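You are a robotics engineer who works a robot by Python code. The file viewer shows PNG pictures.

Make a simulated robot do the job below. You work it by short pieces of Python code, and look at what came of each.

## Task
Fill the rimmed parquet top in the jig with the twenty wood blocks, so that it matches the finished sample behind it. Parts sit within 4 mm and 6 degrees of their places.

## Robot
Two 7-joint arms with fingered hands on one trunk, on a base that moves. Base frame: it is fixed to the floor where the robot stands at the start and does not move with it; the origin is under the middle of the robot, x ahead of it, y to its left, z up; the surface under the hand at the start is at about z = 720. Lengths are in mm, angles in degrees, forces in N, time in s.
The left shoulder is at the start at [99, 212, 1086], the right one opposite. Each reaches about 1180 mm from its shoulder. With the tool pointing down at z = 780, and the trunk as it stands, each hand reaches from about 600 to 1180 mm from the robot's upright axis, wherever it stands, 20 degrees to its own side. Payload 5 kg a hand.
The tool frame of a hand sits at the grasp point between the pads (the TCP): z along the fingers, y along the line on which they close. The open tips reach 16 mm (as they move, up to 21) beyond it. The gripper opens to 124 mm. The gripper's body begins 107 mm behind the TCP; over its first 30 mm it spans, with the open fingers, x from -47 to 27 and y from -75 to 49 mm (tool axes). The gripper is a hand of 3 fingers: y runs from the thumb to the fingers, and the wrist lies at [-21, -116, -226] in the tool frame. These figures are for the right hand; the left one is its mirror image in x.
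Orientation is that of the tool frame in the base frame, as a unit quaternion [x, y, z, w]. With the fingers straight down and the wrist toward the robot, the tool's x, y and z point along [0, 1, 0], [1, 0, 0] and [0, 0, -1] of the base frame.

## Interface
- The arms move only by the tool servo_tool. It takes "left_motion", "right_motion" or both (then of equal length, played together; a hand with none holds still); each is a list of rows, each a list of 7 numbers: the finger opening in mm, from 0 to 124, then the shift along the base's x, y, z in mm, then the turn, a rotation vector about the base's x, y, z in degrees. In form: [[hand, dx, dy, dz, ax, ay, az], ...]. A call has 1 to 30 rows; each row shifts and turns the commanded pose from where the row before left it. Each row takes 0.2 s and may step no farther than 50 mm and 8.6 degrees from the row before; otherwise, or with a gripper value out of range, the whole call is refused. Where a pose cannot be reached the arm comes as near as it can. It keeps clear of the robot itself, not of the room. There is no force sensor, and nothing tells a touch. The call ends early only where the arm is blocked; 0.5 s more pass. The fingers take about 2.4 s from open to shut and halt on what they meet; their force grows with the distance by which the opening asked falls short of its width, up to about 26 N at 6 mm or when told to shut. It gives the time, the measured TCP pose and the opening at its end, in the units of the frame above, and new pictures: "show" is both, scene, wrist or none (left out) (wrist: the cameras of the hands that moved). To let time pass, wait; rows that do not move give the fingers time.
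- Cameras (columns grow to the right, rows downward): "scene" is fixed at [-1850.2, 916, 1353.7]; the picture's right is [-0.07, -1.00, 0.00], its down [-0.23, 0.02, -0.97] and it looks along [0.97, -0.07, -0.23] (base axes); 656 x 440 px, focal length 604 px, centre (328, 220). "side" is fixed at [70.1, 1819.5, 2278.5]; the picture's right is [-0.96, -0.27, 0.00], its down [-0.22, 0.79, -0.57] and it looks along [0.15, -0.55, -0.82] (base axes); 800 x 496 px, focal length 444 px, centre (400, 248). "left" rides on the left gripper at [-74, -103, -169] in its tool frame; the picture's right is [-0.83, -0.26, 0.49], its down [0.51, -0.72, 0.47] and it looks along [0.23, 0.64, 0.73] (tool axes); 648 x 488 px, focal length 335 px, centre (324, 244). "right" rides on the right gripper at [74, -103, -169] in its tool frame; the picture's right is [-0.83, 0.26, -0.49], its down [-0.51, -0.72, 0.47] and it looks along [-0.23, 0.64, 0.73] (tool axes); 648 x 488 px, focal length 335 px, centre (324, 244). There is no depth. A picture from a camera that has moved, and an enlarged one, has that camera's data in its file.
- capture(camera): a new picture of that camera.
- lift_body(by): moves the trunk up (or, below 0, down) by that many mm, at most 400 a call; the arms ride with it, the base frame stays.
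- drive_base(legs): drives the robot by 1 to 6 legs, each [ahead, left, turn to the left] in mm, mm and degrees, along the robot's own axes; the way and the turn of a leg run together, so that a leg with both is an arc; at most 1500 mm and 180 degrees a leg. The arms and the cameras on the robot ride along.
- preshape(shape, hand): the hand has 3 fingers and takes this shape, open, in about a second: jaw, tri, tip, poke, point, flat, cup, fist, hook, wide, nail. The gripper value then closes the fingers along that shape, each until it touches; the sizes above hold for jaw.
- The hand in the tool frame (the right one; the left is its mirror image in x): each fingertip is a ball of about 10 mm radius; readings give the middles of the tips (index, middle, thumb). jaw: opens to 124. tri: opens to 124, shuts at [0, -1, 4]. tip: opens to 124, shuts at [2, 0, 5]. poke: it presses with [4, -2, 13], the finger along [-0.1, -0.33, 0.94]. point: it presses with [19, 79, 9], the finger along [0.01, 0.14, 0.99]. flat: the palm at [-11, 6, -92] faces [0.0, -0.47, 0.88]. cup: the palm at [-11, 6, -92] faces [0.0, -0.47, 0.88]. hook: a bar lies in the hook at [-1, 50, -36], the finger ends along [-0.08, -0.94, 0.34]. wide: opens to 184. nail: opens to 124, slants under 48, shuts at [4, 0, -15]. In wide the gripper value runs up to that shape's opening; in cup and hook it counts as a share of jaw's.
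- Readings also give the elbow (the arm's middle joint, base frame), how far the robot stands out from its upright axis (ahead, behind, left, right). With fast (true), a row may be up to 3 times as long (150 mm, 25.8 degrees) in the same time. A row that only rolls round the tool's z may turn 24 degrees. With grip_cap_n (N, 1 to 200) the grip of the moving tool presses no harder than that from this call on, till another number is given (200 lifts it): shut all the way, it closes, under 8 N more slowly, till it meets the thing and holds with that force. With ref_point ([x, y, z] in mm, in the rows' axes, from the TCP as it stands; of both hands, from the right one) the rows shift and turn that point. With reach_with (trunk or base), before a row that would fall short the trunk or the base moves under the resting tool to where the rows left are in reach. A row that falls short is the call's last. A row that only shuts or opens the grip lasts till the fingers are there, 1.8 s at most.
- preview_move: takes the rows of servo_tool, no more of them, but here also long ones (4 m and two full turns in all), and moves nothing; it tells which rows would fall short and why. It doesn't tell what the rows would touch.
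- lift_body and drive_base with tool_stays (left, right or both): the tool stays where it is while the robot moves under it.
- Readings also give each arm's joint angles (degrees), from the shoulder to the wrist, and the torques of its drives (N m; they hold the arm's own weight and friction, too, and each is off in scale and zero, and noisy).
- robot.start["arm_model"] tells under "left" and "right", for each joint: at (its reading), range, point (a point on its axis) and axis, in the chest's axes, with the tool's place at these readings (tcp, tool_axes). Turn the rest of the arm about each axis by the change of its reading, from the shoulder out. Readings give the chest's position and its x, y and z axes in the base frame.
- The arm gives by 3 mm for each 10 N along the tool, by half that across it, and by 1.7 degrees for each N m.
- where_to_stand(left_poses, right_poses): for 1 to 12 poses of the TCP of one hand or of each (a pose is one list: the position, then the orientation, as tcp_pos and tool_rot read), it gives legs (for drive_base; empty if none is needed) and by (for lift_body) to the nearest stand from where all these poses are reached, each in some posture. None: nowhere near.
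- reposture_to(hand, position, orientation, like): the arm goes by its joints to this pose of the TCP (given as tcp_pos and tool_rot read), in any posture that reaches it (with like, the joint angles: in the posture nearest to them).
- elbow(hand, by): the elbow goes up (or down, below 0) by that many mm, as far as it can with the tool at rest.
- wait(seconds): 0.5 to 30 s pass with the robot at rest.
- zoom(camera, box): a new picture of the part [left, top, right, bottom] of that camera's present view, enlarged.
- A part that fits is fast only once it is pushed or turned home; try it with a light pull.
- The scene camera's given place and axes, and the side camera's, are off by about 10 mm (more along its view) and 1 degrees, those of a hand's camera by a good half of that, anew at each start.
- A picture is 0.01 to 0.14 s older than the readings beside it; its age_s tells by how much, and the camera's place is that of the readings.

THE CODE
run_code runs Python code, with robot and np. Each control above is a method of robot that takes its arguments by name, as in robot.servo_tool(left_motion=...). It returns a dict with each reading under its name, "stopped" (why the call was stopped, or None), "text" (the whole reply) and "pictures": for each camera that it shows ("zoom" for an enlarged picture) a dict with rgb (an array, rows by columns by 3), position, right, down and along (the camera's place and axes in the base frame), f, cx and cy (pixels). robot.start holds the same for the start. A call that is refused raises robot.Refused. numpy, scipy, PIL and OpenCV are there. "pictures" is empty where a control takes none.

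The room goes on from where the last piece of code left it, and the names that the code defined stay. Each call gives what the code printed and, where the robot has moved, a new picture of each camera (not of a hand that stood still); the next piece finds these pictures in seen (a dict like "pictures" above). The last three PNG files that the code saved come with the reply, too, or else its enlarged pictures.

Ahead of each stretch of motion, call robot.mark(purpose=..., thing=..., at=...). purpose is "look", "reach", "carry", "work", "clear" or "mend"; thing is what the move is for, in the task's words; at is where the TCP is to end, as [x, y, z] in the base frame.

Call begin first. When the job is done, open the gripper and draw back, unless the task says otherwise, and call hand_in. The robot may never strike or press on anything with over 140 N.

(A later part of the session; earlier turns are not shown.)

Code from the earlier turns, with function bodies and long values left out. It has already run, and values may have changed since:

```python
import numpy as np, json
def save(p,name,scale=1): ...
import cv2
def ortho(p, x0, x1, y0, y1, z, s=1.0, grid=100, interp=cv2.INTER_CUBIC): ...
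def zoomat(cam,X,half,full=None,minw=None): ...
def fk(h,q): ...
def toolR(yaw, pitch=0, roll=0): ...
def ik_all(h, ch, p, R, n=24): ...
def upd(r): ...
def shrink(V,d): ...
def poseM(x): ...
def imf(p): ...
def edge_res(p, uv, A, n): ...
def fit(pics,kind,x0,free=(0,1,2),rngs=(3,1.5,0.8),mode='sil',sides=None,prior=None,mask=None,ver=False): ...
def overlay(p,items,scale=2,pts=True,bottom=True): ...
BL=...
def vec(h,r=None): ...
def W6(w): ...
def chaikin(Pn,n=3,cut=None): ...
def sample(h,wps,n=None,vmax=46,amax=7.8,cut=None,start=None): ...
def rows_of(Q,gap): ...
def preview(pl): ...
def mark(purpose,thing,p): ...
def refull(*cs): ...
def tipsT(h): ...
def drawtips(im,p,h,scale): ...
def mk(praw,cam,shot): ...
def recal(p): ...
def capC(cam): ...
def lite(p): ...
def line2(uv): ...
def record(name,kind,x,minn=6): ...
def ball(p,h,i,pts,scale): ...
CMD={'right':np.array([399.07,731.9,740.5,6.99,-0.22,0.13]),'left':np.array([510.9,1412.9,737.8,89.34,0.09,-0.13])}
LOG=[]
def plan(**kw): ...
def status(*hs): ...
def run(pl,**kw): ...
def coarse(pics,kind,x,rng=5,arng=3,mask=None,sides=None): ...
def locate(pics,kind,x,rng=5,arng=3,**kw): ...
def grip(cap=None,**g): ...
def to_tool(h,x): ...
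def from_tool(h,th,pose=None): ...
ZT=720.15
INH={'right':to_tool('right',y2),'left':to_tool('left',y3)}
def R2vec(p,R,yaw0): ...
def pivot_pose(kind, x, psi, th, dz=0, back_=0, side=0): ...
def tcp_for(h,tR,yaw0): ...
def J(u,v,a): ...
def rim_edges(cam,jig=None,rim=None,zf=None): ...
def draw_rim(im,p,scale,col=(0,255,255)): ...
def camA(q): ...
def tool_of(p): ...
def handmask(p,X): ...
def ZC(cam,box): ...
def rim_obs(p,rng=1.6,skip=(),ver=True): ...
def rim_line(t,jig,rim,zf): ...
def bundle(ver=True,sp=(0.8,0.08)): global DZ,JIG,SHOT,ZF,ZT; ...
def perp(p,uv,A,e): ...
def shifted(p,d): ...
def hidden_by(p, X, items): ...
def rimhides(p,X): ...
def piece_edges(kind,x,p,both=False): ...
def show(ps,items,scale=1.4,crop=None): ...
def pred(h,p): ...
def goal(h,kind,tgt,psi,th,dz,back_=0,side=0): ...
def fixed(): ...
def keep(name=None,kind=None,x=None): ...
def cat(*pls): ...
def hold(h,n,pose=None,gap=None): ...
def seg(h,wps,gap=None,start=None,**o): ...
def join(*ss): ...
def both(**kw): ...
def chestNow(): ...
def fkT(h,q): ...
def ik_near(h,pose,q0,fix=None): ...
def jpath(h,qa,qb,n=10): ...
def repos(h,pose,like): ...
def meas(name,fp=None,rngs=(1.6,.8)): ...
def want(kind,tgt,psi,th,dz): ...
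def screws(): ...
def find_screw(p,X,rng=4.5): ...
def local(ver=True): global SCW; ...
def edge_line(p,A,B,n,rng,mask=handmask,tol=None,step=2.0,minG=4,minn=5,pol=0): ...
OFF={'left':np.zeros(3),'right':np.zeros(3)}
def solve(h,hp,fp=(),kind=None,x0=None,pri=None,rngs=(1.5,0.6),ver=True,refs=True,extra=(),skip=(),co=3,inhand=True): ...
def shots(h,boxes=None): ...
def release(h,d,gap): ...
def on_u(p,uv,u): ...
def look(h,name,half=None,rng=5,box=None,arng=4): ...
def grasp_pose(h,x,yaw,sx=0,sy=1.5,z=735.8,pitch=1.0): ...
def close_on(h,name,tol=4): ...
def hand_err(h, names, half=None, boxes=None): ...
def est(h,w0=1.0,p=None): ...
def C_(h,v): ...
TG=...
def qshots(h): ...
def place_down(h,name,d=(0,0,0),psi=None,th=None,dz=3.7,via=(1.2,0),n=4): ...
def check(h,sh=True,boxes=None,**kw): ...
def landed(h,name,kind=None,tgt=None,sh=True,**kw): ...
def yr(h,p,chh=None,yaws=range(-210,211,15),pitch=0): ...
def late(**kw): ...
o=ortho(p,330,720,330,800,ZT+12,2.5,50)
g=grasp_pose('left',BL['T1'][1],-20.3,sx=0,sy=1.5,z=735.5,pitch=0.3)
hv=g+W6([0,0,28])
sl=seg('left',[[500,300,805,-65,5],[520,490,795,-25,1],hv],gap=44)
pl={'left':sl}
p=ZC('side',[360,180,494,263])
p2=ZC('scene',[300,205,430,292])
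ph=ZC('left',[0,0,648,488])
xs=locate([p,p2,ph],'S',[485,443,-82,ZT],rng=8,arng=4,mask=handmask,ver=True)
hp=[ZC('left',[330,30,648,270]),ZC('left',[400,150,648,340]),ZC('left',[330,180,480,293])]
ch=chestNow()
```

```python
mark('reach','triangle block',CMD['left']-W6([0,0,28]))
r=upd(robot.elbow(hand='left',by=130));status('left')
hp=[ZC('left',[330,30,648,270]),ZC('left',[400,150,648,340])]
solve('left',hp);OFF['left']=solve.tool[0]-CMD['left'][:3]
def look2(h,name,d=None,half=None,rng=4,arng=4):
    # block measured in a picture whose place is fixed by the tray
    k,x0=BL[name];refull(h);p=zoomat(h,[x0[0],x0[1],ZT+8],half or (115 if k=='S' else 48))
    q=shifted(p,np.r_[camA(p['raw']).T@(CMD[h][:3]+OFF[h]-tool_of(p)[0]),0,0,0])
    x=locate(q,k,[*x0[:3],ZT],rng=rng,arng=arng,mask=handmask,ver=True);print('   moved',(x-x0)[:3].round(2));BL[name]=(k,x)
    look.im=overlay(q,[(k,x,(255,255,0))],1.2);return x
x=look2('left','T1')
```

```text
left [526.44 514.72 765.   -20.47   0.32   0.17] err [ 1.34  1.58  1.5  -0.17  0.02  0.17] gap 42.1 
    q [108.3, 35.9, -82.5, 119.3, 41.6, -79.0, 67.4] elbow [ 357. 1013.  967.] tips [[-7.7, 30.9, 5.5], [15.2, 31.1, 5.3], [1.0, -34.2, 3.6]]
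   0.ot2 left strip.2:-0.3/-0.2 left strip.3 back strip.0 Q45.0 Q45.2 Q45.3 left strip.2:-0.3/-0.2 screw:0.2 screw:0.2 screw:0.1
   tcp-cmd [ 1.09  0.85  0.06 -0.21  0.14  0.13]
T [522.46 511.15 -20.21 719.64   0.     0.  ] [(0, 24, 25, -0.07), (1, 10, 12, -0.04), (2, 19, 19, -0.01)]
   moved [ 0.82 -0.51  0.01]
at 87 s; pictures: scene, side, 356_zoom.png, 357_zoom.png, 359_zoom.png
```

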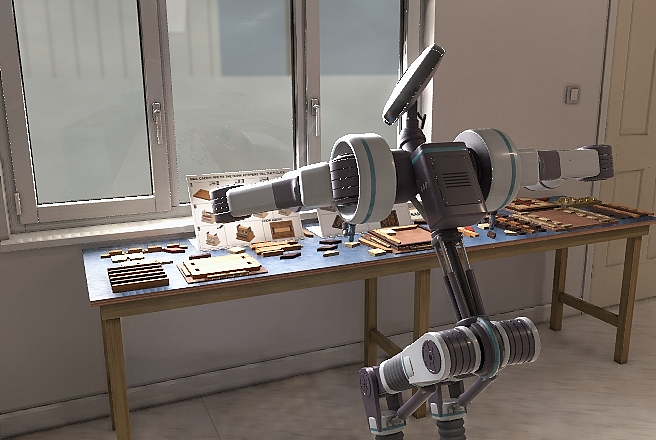

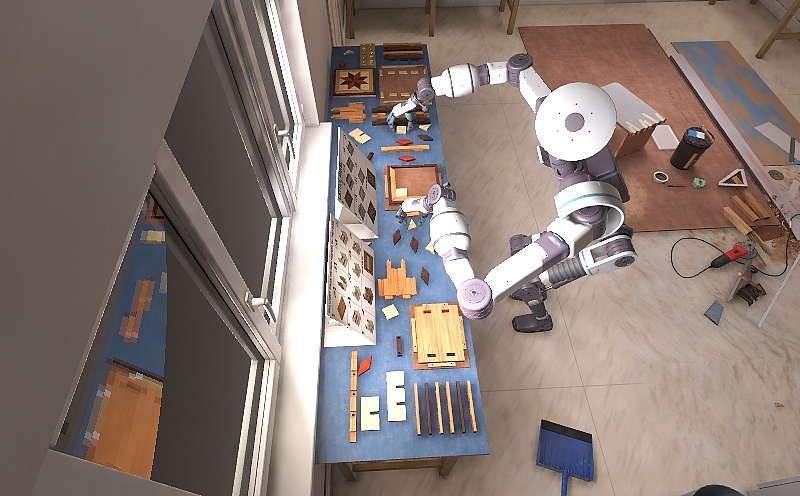

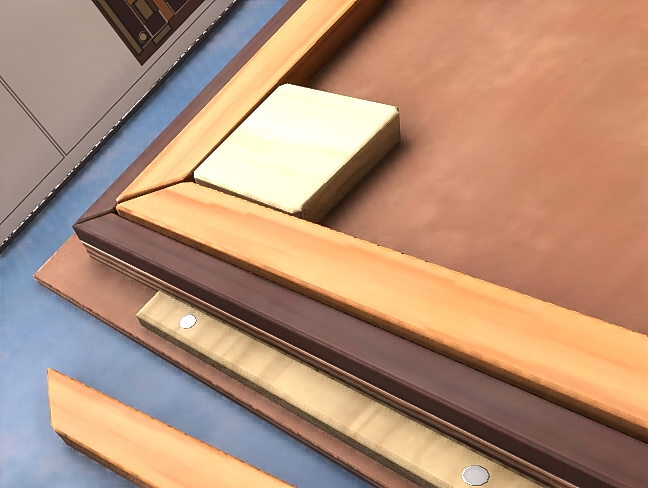

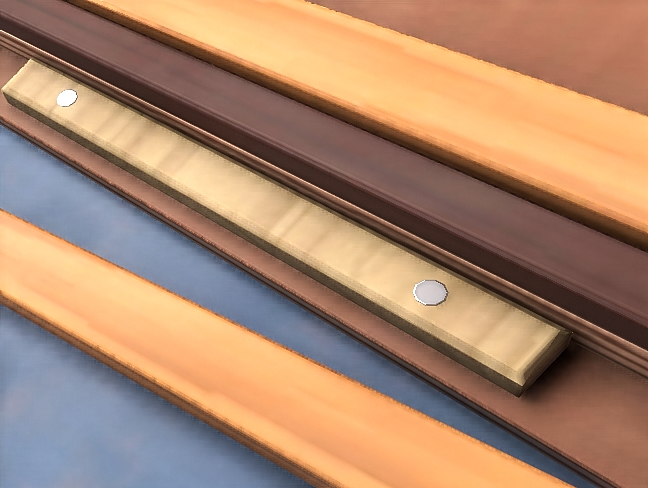

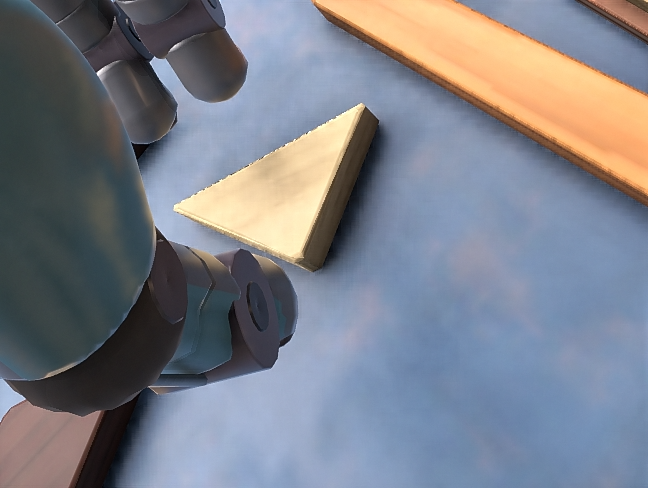

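```python
def gpose(h,name,yaw,sx=0,sy=1.5,z=734.8,pitch=0.0):
    return grasp_pose(h,BL[name][1],yaw,sx,sy,z-np.clip(OFF[h][2],-1.3,0.8),pitch)
g=gpose('left','T1',-20.1,sx=-0.4,sy=1.5,pitch=0.1)
run({'left':seg('left',[g],n=4)})
def close_on(h,name,tol=4,cap=7):
    x0=BL[name][1].copy();x=look(h,name,rng=3)
    if np.linalg.norm((x-x0)[:2])>tol or vec(h)[2]-CMD[h][2]>4.5: print('NOT CLOSED');return False
    grip(cap=cap,**{h:0});x=look(h,name,rng=4,arng=6)
    t,R=CMD[h][:3]+OFF[h],toolR(*CMD[h][3:]);tp,Rp=poseM(x);INH[h]=(R.T@(tp-t),R.T@Rp);print('   in hand',INH[h][0].round(2));return True
close_on('left','T1');save(look.im,'a.png')
```

```text
left [522.36 510.83 736.6  -19.82   0.16   0.  ] err [-0.29  1.42  1.86  0.28  0.06  0.  ] gap 42.2 
    q [106.4, 35.3, -84.0, 118.3, 38.9, -77.9, 68.6] elbow [ 352. 1009.  951.] tips [[-7.7, 30.9, 5.5], [15.2, 31.1, 5.3], [1.0, -34.2, 3.6]]
T [522.56 511.88 -20.3  719.64   0.     0.  ] [(0, 15, 15, -0.02), (1, 3, 6, -0.31), (2, 20, 20, -0.01)]
   moved [ 0.1   0.74 -0.09]
left [522.3  510.95 736.4  -19.82   0.16   0.  ] err [-0.35  1.55  1.66  0.28  0.06  0.  ] gap 30.9 
    q [106.4, 35.3, -84.0, 118.3, 38.9, -77.9, 68.6] elbow [ 352. 1009.  951.] tips [[-8.3, 24.9, 5.4], [15.5, 25.2, 4.3], [0.4, -25.9, 2.7]]
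T [521.38 512.33 -19.24 719.64   0.     0.  ] [(0, 8, 8, -0.01), (2, 16, 17, -0.0)]
   moved [-1.18  0.44  1.06]
   in hand [ 1.13 -2.95 15.16]
at 90 s; pictures: scene, left, side, a.png
```

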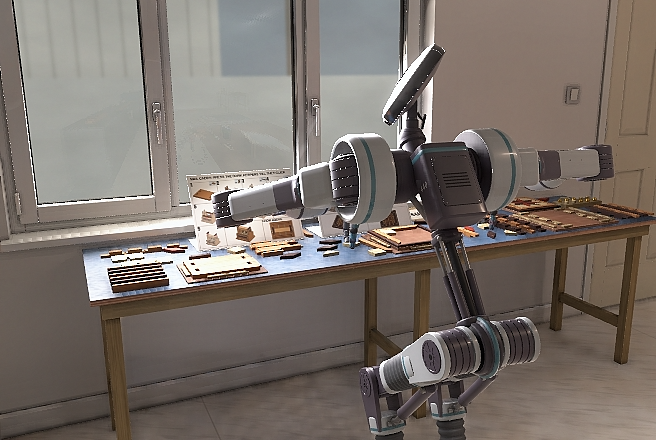

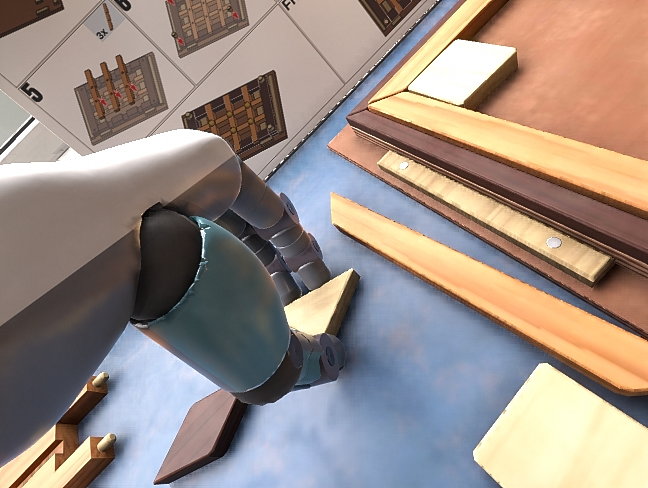

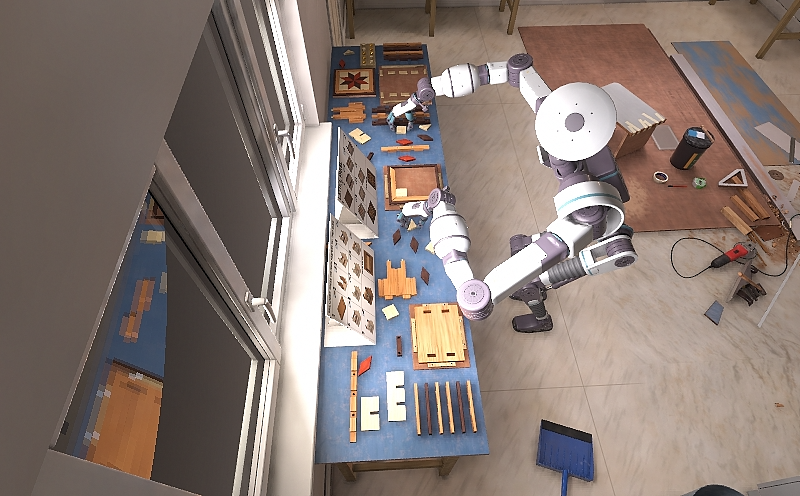

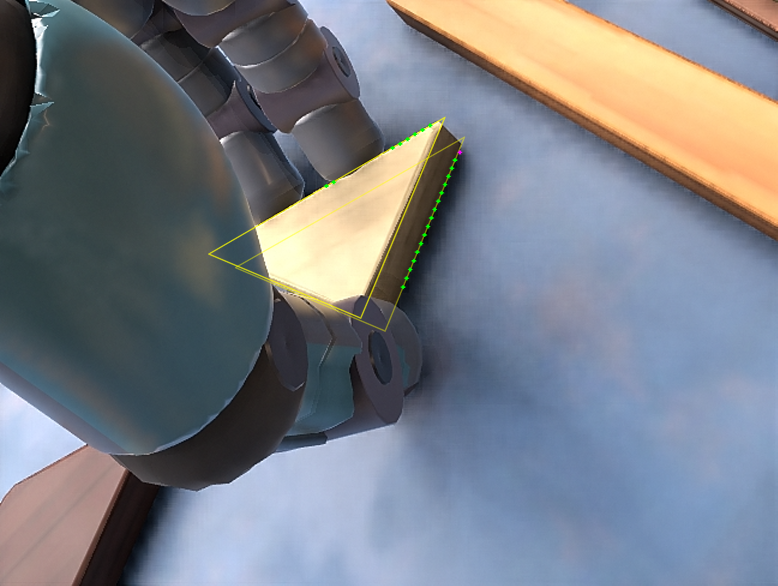

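```python
def hoverp(h,name,psi,th,dz=20,back=3,d=(0,0,0)):
    k,t=TG[name];return C_(h,tcp_for(h,pivot_pose(k,t+np.array(d,float),psi,th,dz,back),psi))
def at_hover(h,kind,rngs=(2.5,1.2,.6),sh=True):
    hp=shots(h) if kind=='S' else qshots(h);fp=fixed();x=solve(h,hp,fp,kind,pred(h,hp[0]),pri=[2.5,2.5,3,1.2,2,2],rngs=rngs)
    OFF[h]=solve.tool[0]-CMD[h][:3];print('   in hand',INH[h][0].round(2))
    if sh: save(np.vstack([show([hp[2],hp[0]],[(kind,x,(255,255,0))],1.1),show(fp,[(kind,x,(255,255,0))],1.1)]),'a.png')
    return x
c=CMD['left'];hv=hoverp('left','T0',0,12.4);print(hv.round(1))
s1=seg('left',[c+W6([0,0,12])],n=2)
sl=seg('left',[c+W6([2,-5,55,2,2]),[560,330,795,-5,10],hv],start=s1[0][-1],vmax=40)
pl={'left':join(s1,sl)};preview(pl)
mark('carry','triangle block',hv)
run(pl)
x=at_hover('left','T')
```

```text
[565.6 271.1 776.5  -0.8  12.5   0.2]
11 rows: every row is in reach
left fingertips at the last pose, as now bent (base frame): [[473.0, 440.0, 778.0], [466.0, 463.0, 779.0], [424.0, 432.0, 769.0]]
left [565.98 271.82 775.    -0.55  12.38   0.31] err [ 0.37  0.74 -1.49  0.25 -0.11  0.14] gap 28.2 
    q [109.6, 2.0, -86.5, 94.0, 24.1, -96.0, 89.7] elbow [407. 737. 952.] tips [[-8.3, 24.9, 5.4], [15.1, 24.2, 5.5], [0.5, -24.7, 4.0]]
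piece [565.49 272.98   0.17 758.89  -1.33 -11.42] sd [0.19 0.17 0.31 0.15 0.43 0.62]
   0.ot2 3.ib 3.ot back strip.0 back strip.2 back strip.3 1.ot2 left strip.0:-0.4/-0.2 left strip.2:0.2/0.2 Q45.2:-0.2/-0.4 0.ot2 back strip.0 back strip.2 3.ib 3.ot left.2 left.2 left.0:-0.2/-0.3 left.2 side.0:0.3/0.3 side.1:-0.1/-0.5 side.2 scene.0:-0.1/-0.6 scene.1:-0.2/-0.3 scene.2:1.2/-0.4 screw:0.2
   tcp-cmd [ 0.59  1.43 -1.55  0.18 -0.2  -0.03]
   in hand [ 0.18 -1.74 15.8 ]
at 92 s; pictures: scene, left, side, a.png
```

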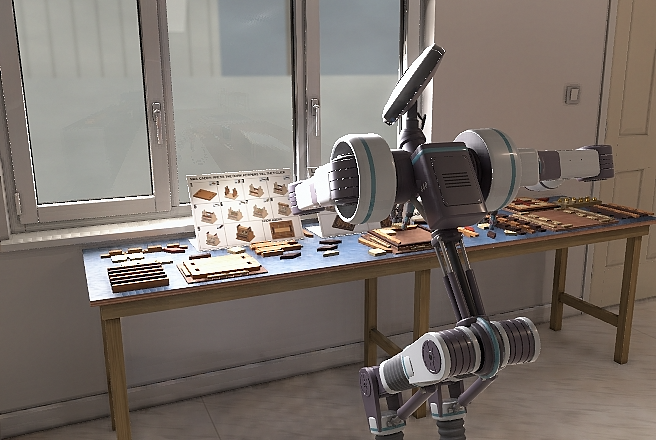

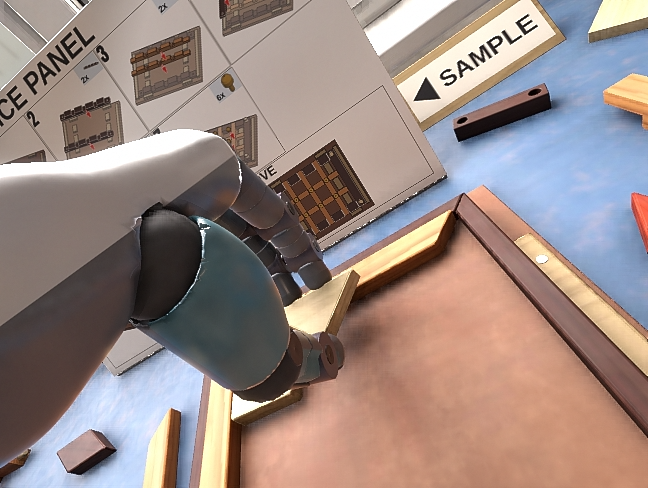

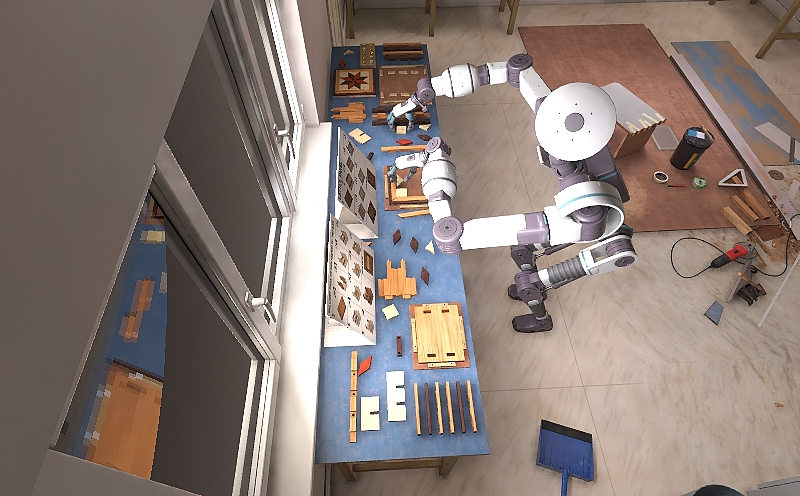

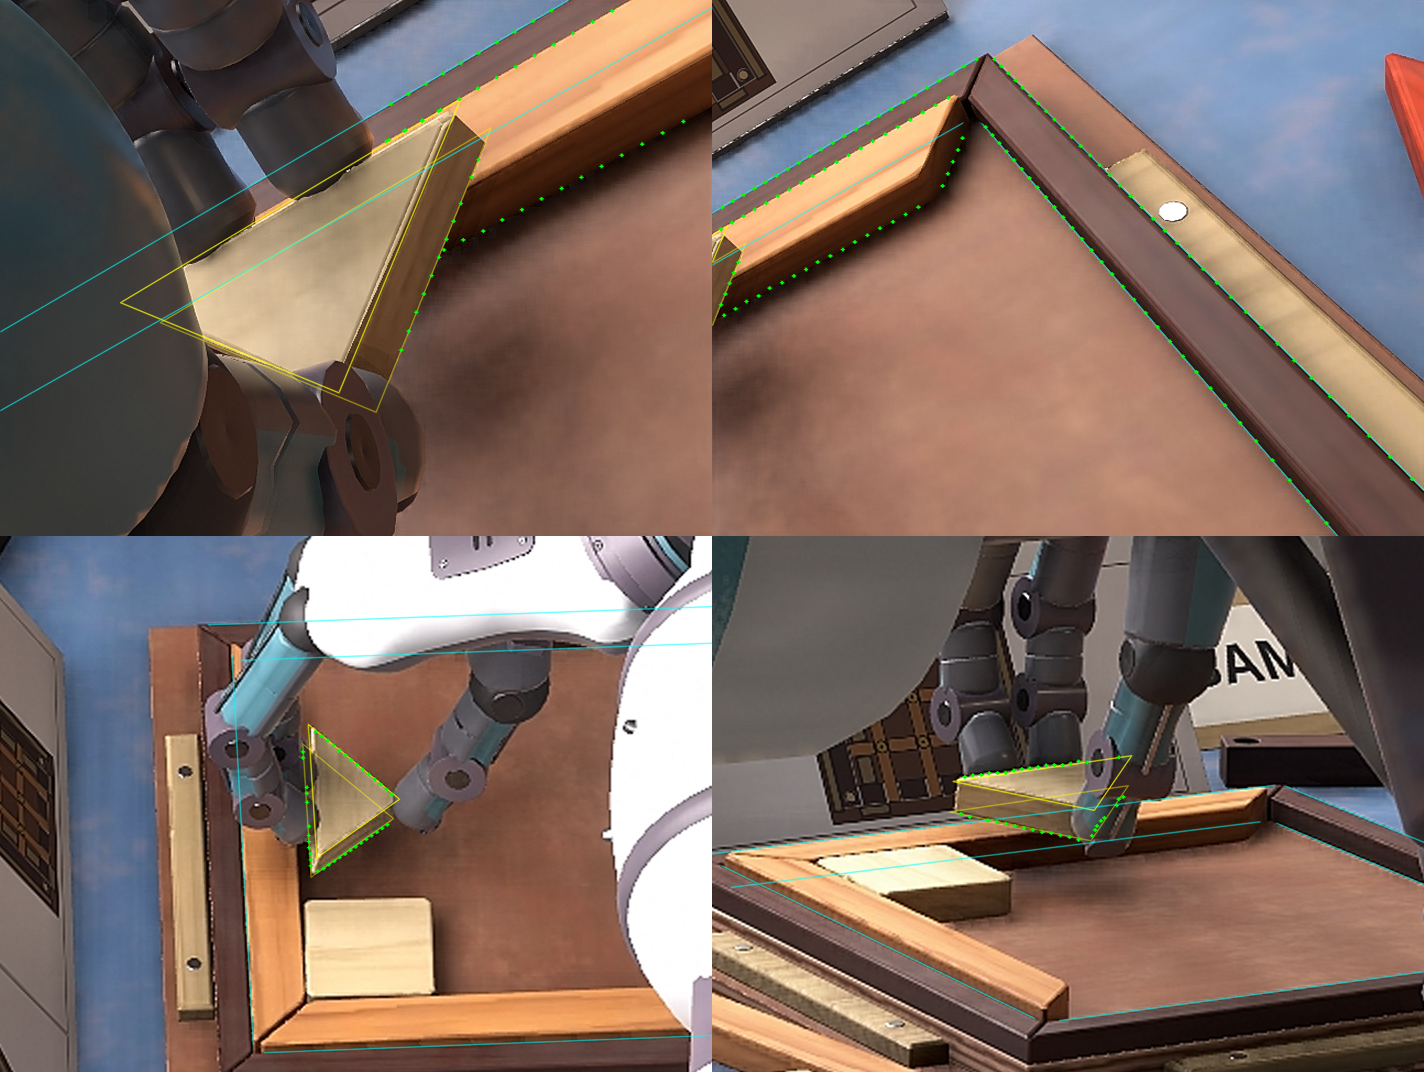

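```python
s=place_down('left','T0',(0.7,-0.6,0),psi=0,th=12.4)
mark('carry','triangle block',s[0][-1]);run({'left':s})
x,e=check('left')
```

```text
left [567.69 272.5  763.6   -0.92  13.71   1.46] err [-0.6   1.99  1.48  0.13  0.25 -0.06] gap 28.2 
    q [109.0, 1.5, -87.9, 93.1, 22.2, -95.7, 89.7] elbow [409. 735. 944.] tips [[-8.3, 24.9, 5.4], [15.1, 24.2, 5.5], [0.5, -24.7, 4.0]]
piece [567.55 272.98  -0.52 745.35   0.19 -13.31] sd [0.14 0.12 0.25 0.13 0.32 0.48]
   0.ot2 3.ib 3.ot back strip.0 back strip.2:0.1/0.2 back strip.3:0.2/0.2 1.ot2 left strip.0:-0.4/-0.2 left strip.2 Q45.1:-0.7/-0.7 Q45.2 0.ot2 back strip.0 back strip.2 3.ib 3.ot left.2 left.2 left.0 left.2 side.0:0.3/-0.1 side.1 side.2 scene.0:-0.1/-0.6 scene.1:-0.1/0.4 scene.2:0.6/0.2 screw:0.2
   tcp-cmd [ 0.65  1.47 -0.86  0.05  0.14 -0.08]
   off [-0.68  0.47 -0.6   0.82]
at 94 s; pictures: scene, left, side, a.png
```

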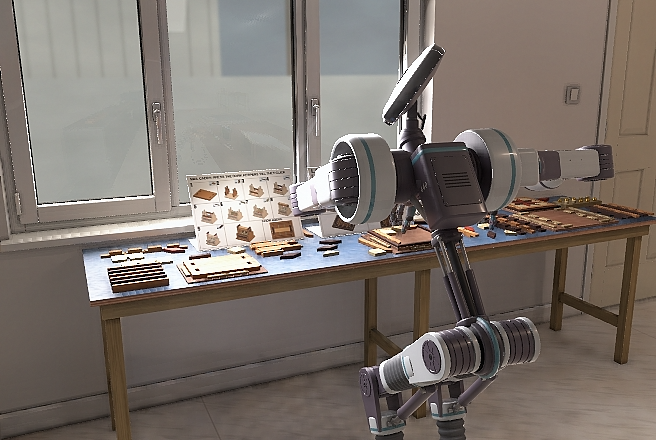

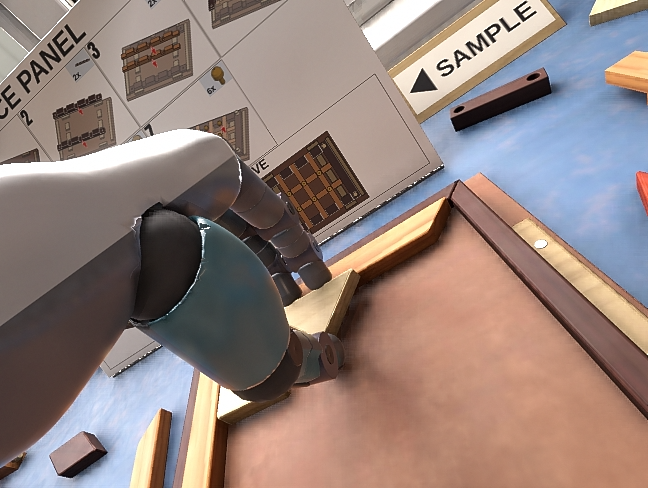

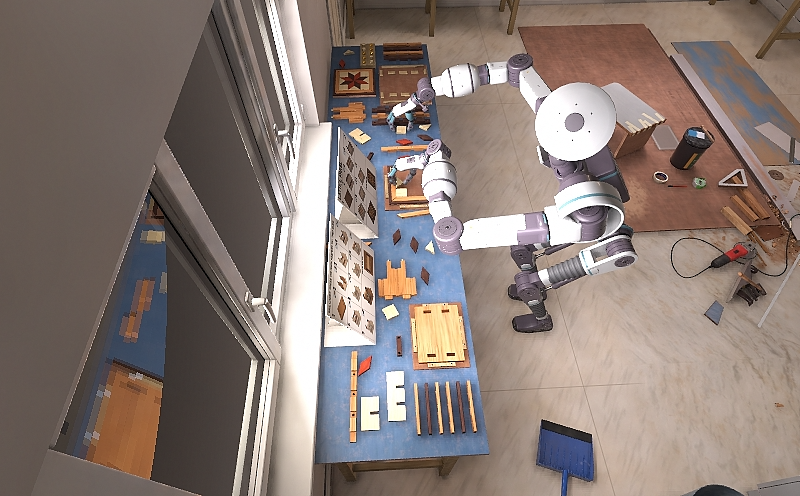

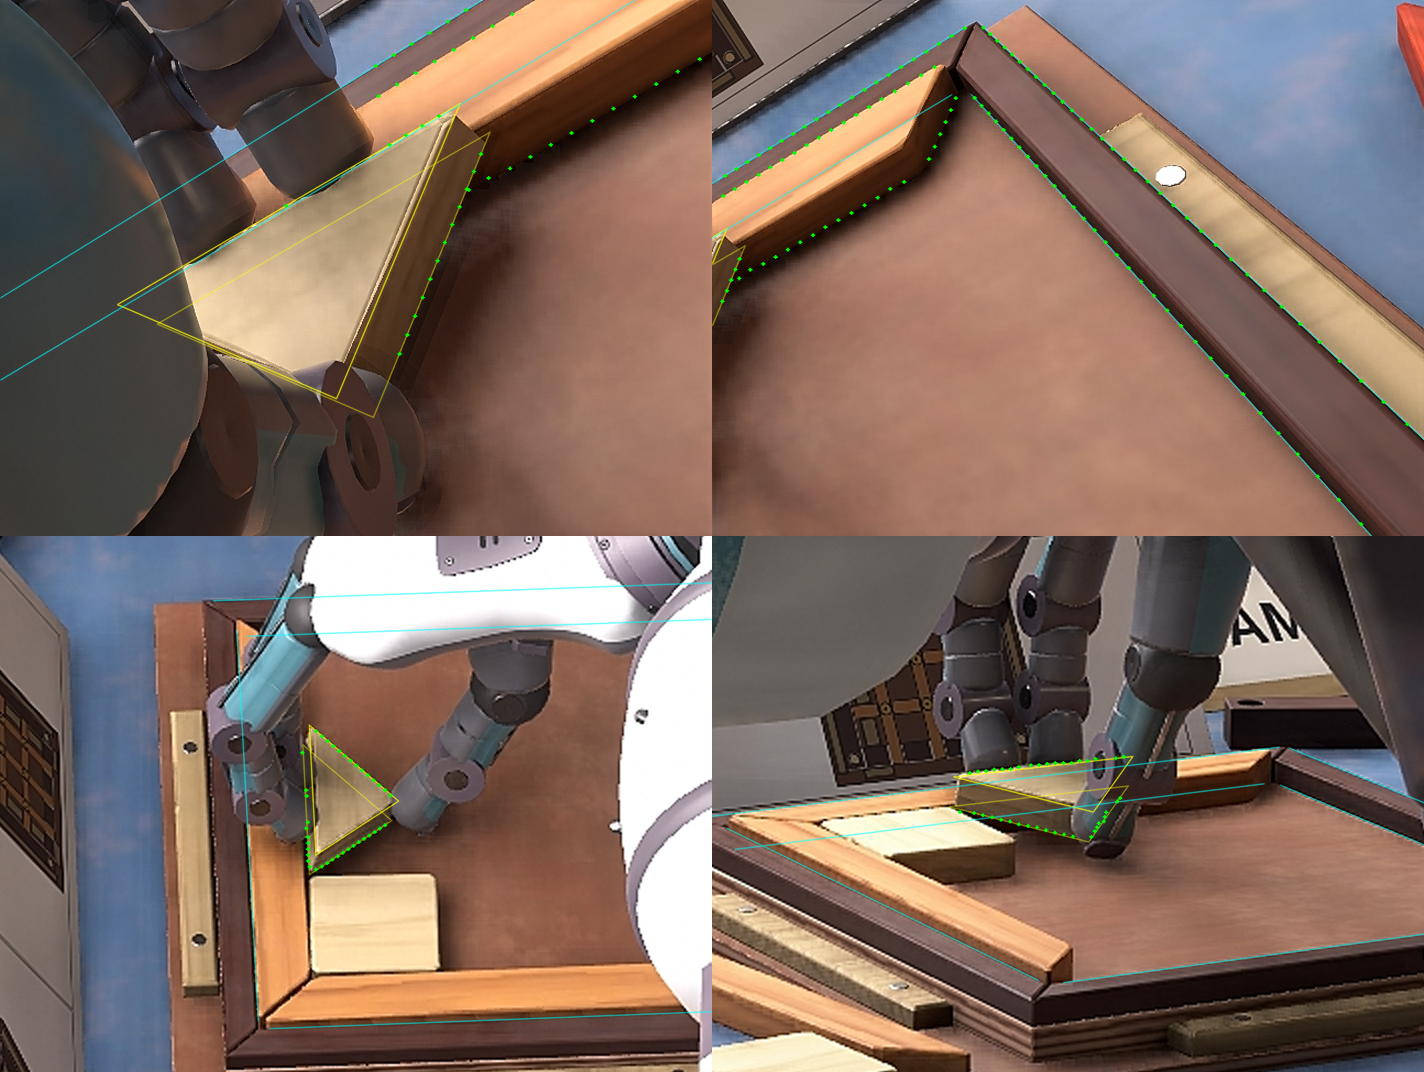

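```python
release('left',[0.4,-0.6,-0.8,0.4],40)
y=landed('left','T0')
```

```text
left [567.62 272.31 763.3   -0.34  13.56   1.42] err [-1.06  2.4   1.98  0.31  0.09 -0.1 ] gap 40.2 
    q [108.9, 1.3, -87.8, 92.8, 22.2, -96.0, 89.9] elbow [405. 735. 944.] tips [[-9.0, 28.7, 4.7], [16.1, 29.3, 4.4], [1.2, -31.8, 3.2]]
piece [571.01 273.56  -0.52 737.66  -0.15  -0.52] sd [0.19 0.15 0.33 0.12 0.38 0.43]
   0.ot2 3.ib 3.ot back strip.0 back strip.2:0.1/0.3 back strip.3 1.ot2 left strip.0:-0.4/-0.2 left strip.2 Q45.1:-0.7/-0.7 Q45.2:-0.3/-0.0 0.ot2 back strip.0 back strip.2 3.ib 3.ot left.2 left.2 left.0 left.2 side.1:-0.1/0.6 side.2 scene.0 scene.1:-0.2/-0.1 scene.2:-0.7/1.1 screw:0.2
   tcp-cmd [ 1.05  2.16 -0.06  0.17  0.14 -0.08]
piece [571.2  273.48  -0.22 737.56  -0.02  -0.03] sd [0.18 0.14 0.22 0.11 0.1  0.1 ]
   0.ot2 3.ib 3.ot back strip.0 back strip.2:0.1/0.3 back strip.3 1.ot2 left strip.0:-0.3/-0.2 left strip.2 Q45.1:-0.7/-0.7 Q45.2:-0.3/-0.0 0.ot2 back strip.0 back strip.2 3.ib 3.ot left.2 left.2 left.0 left.2 side.1:-0.2/0.5 side.2:-0.1/-0.3 scene.0:-0.3/-0.3 scene.1:-0.2/-0.2 scene.2:-0.6/1.1 screw:0.1
   tcp-cmd [ 1.04  2.15 -0.06  0.17  0.15 -0.08]
off target [ 0.69  0.37 -0.3 ]
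at 95 s; pictures: scene, left, side, a.png
```

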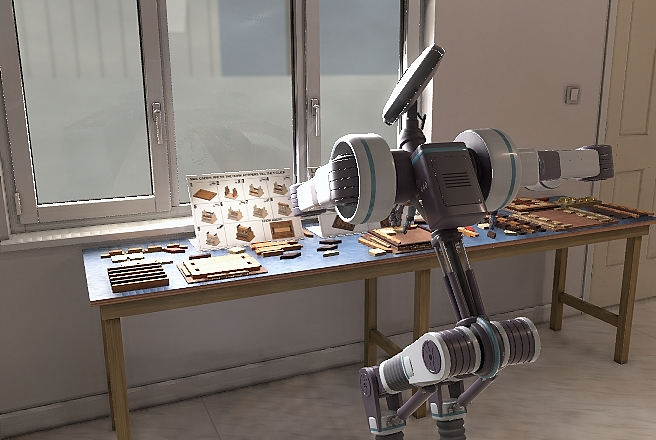

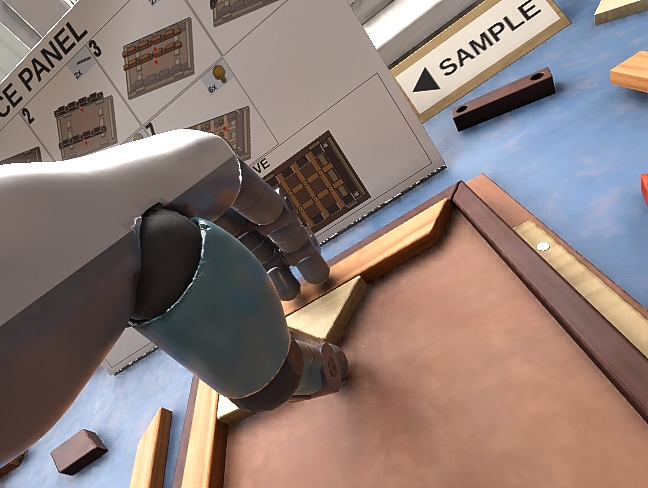

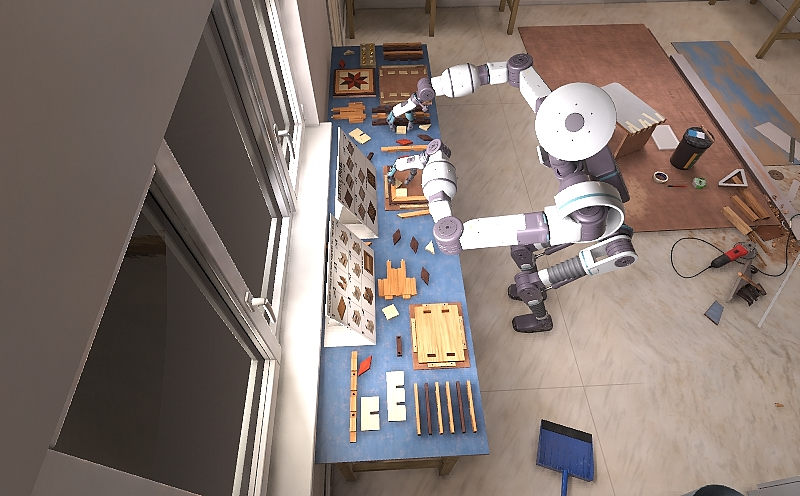

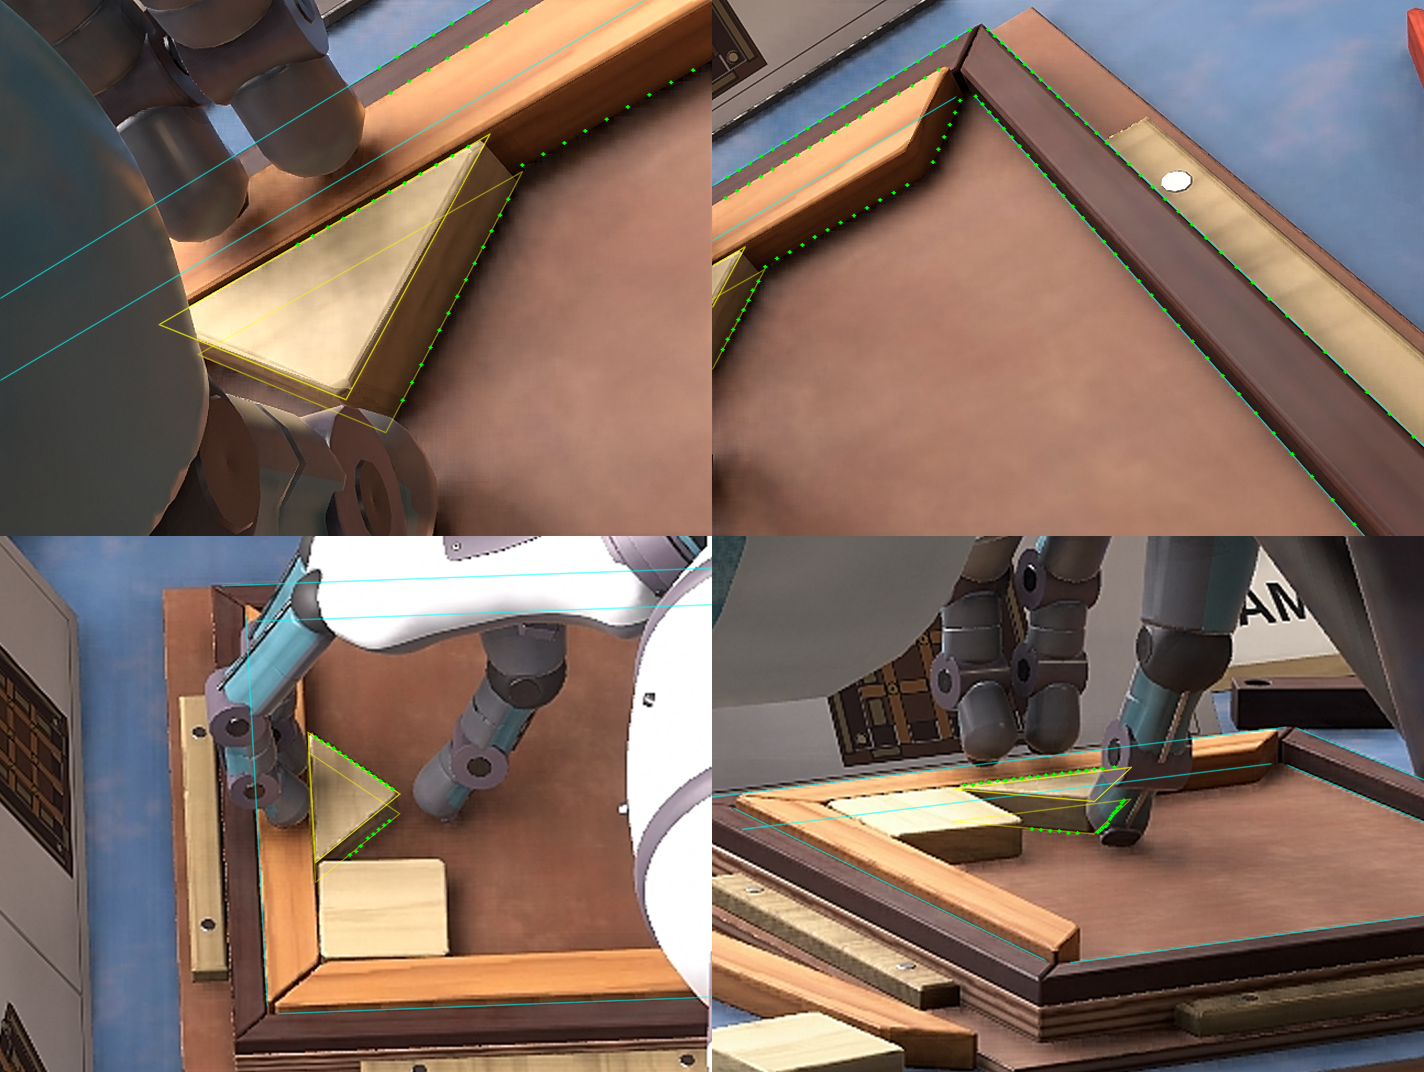

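```python
OFF['left']=np.array([0.,0.8,-0.3])
c=CMD['left'];g=gpose('left','S3',-81.8,sx=-2,sy=1.5);hv=g+W6([0,0,30])
sl=seg('left',[c+W6([-4,3,38,-3,-3]),[495,410,800,-72,2],hv],gap=31)
pl={'left':sl};preview(pl)
mark('mend','border strip',hv)
run(pl)
hp=[ZC('left',[330,60,648,300]),ZC('left',[130,0,430,226]),ZC('left',[0,300,250,488])]
solve('left',hp);OFF['left']=solve.tool[0]-CMD['left'][:3]
x=look2('left','S3');im=look.im
x=look2('left','Q2',rng=8,arng=12)
p=shifted(hp[0],solve.d)
save(np.hstack([cv2.resize(im,(778,586)),cv2.resize(look.im,(778,586))]),'a.png')
save(np.hstack([ortho(p,370,520,380,500,z,5,10) for z in (ZT,ZT+4)]),'b.png')
```

```text
13 rows: every row is in reach
left fingertips at the last pose, as now bent (base frame): [[318.0, 541.0, 761.0], [341.0, 551.0, 761.0], [299.0, 600.0, 763.0]]
left [480.12 438.49 765.4  -81.56   0.11  -0.03] err [-0.73 -0.26  0.3   0.24  0.11 -0.03] gap 31.6 
    q [114.3, 32.7, -87.6, 109.6, 80.1, -52.4, -1.2] elbow [ 374.  988. 1001.] tips [[-8.9, 24.6, 4.5], [16.4, 25.8, 4.5], [-0.2, -26.8, 3.1]]
   2.it 2.ot 3.ib left strip.1 left strip.2:-0.4/-0.3 2.it 2.ot 3.ib 3.ot2 left strip.1 left strip.2:-0.4/-0.3 screw:0.4 screw:0.2 screw:0.2 screw:0.0
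   tcp-cmd [-2.02 -0.36 -0.69  0.17  0.18 -0.2 ]
S [484.96 440.22 -81.79 719.64   0.     0.  ] [(0, 46, 57, -0.11), (2, 38, 38, -0.08), (3, 11, 11, 0.0)]
   moved [ 2.34 -1.1  -0.02]
Q [396.89 469.88   5.88 719.64   0.     0.  ] [(0, 20, 20, -0.05), (1, 20, 20, -0.04), (2, 6, 20, -0.36), (3, 17, 20, -0.05)]
   moved [-2.7   3.8   3.79]
at 98 s; pictures: scene, left, side, a.png, b.png
```

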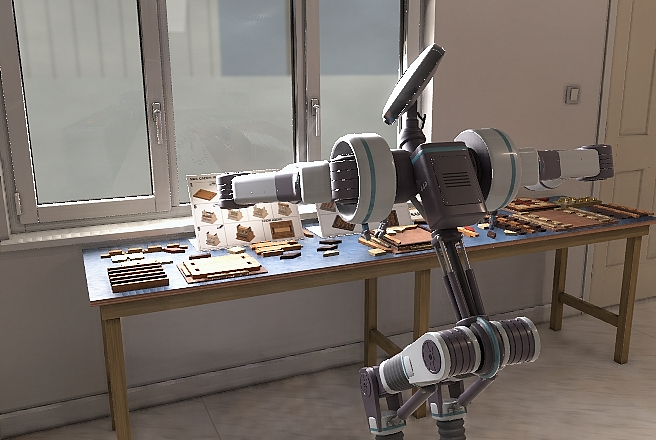

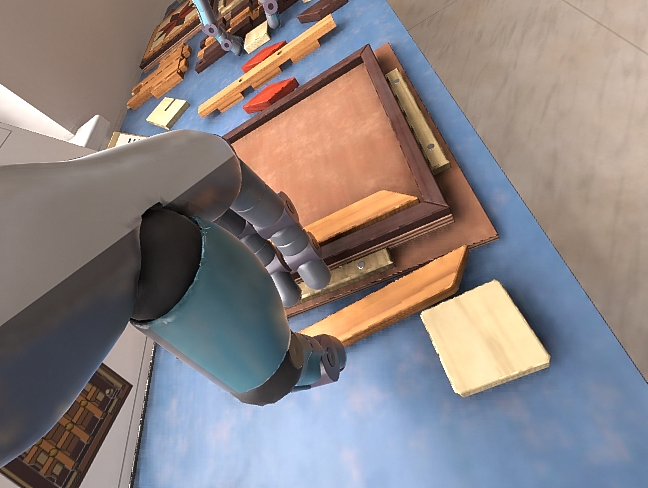

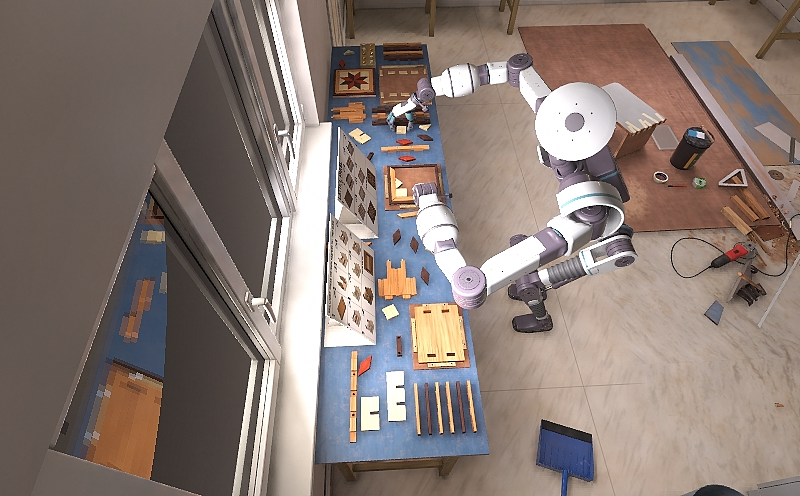

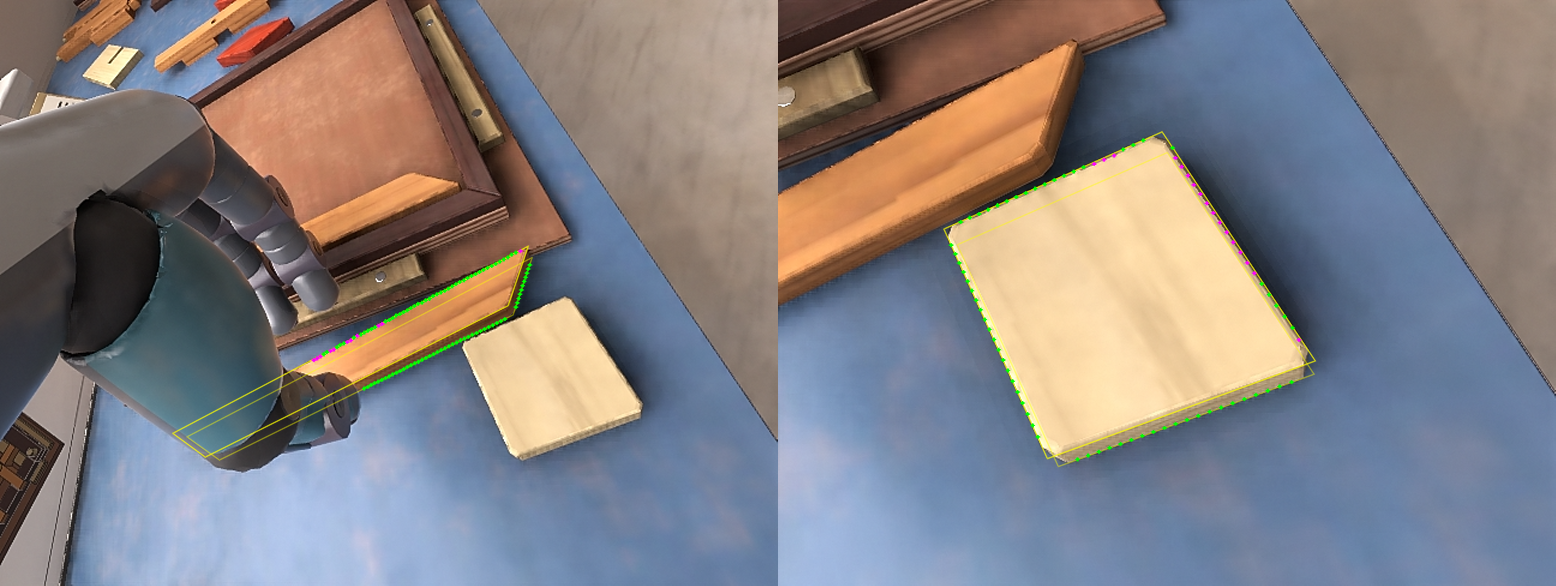

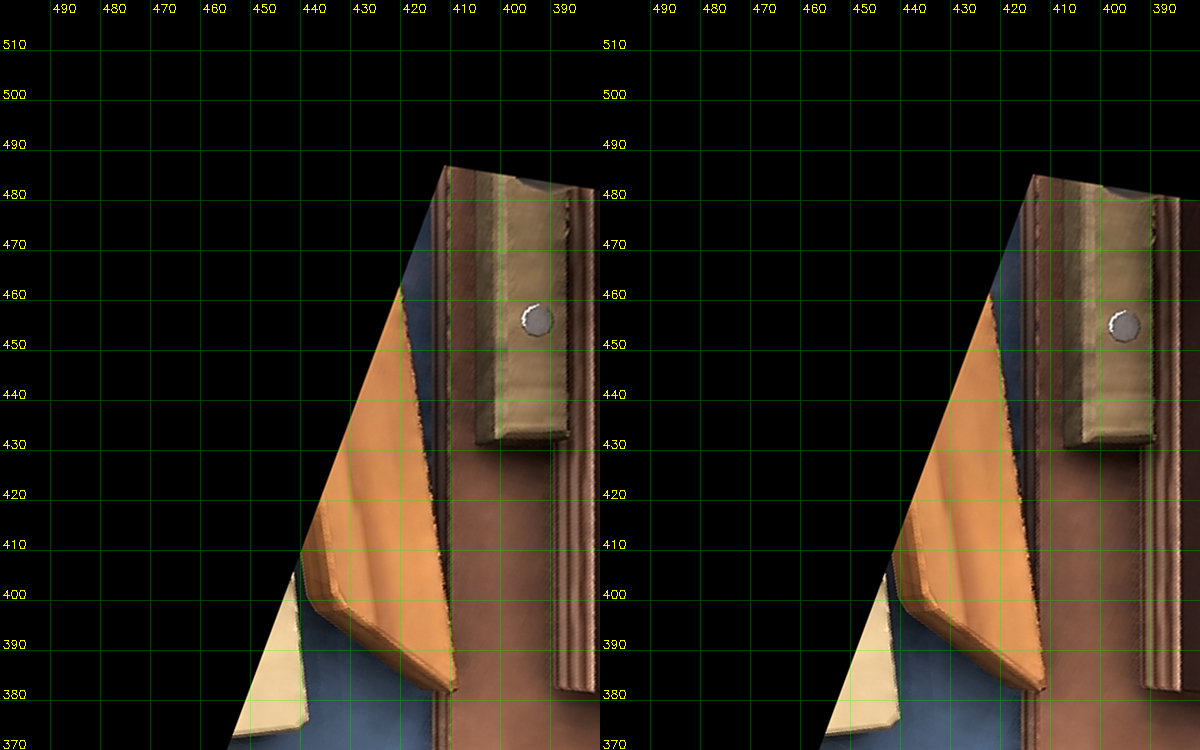

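```python
w1=gpose('left','S3',-81.9,sx=-2,sy=-2.0,z=742.8);w2=gpose('left','S3',-81.9,sx=-2,sy=-10.8,z=742.6);w3=gpose('left','S3',-81.9,sx=-2,sy=-8.3,z=734.8)
s1=seg('left',[w1],gap=25,n=4);s2=seg('left',[w2],gap=25,n=3,start=w1);s3=seg('left',[w3],gap=25,n=2,start=w2)
mark('mend','border strip',w3)
run({'left':join(s1,hold('left',1,w1,25),s2,hold('left',1,w2,25),s3)})
BL['S3']=('S',BL['S3'][1]+W6([-1,7]))
x=look('left','S3',rng=5,arng=5);save(look.im,'a.png')
```

```text
left [481.88 449.52 736.4  -81.92   0.06  -0.25] err [-1.94  1.    0.91 -0.02  0.06 -0.25] gap 27.0 
    q [111.8, 33.4, -88.1, 108.5, 79.3, -51.1, -3.9] elbow [369. 996. 986.] tips [[-9.4, 21.9, 4.8], [16.0, 22.6, 3.6], [-0.3, -23.2, 2.9]]
S [483.07 448.67 -81.39 719.64   0.     0.  ] [(0, 37, 45, -0.14), (1, 9, 11, -0.03), (2, 25, 25, -0.07), (3, 0, 7, -0.51)]
   moved [-0.89  1.45  0.4 ]
at 101 s; pictures: scene, left, side, a.png
```

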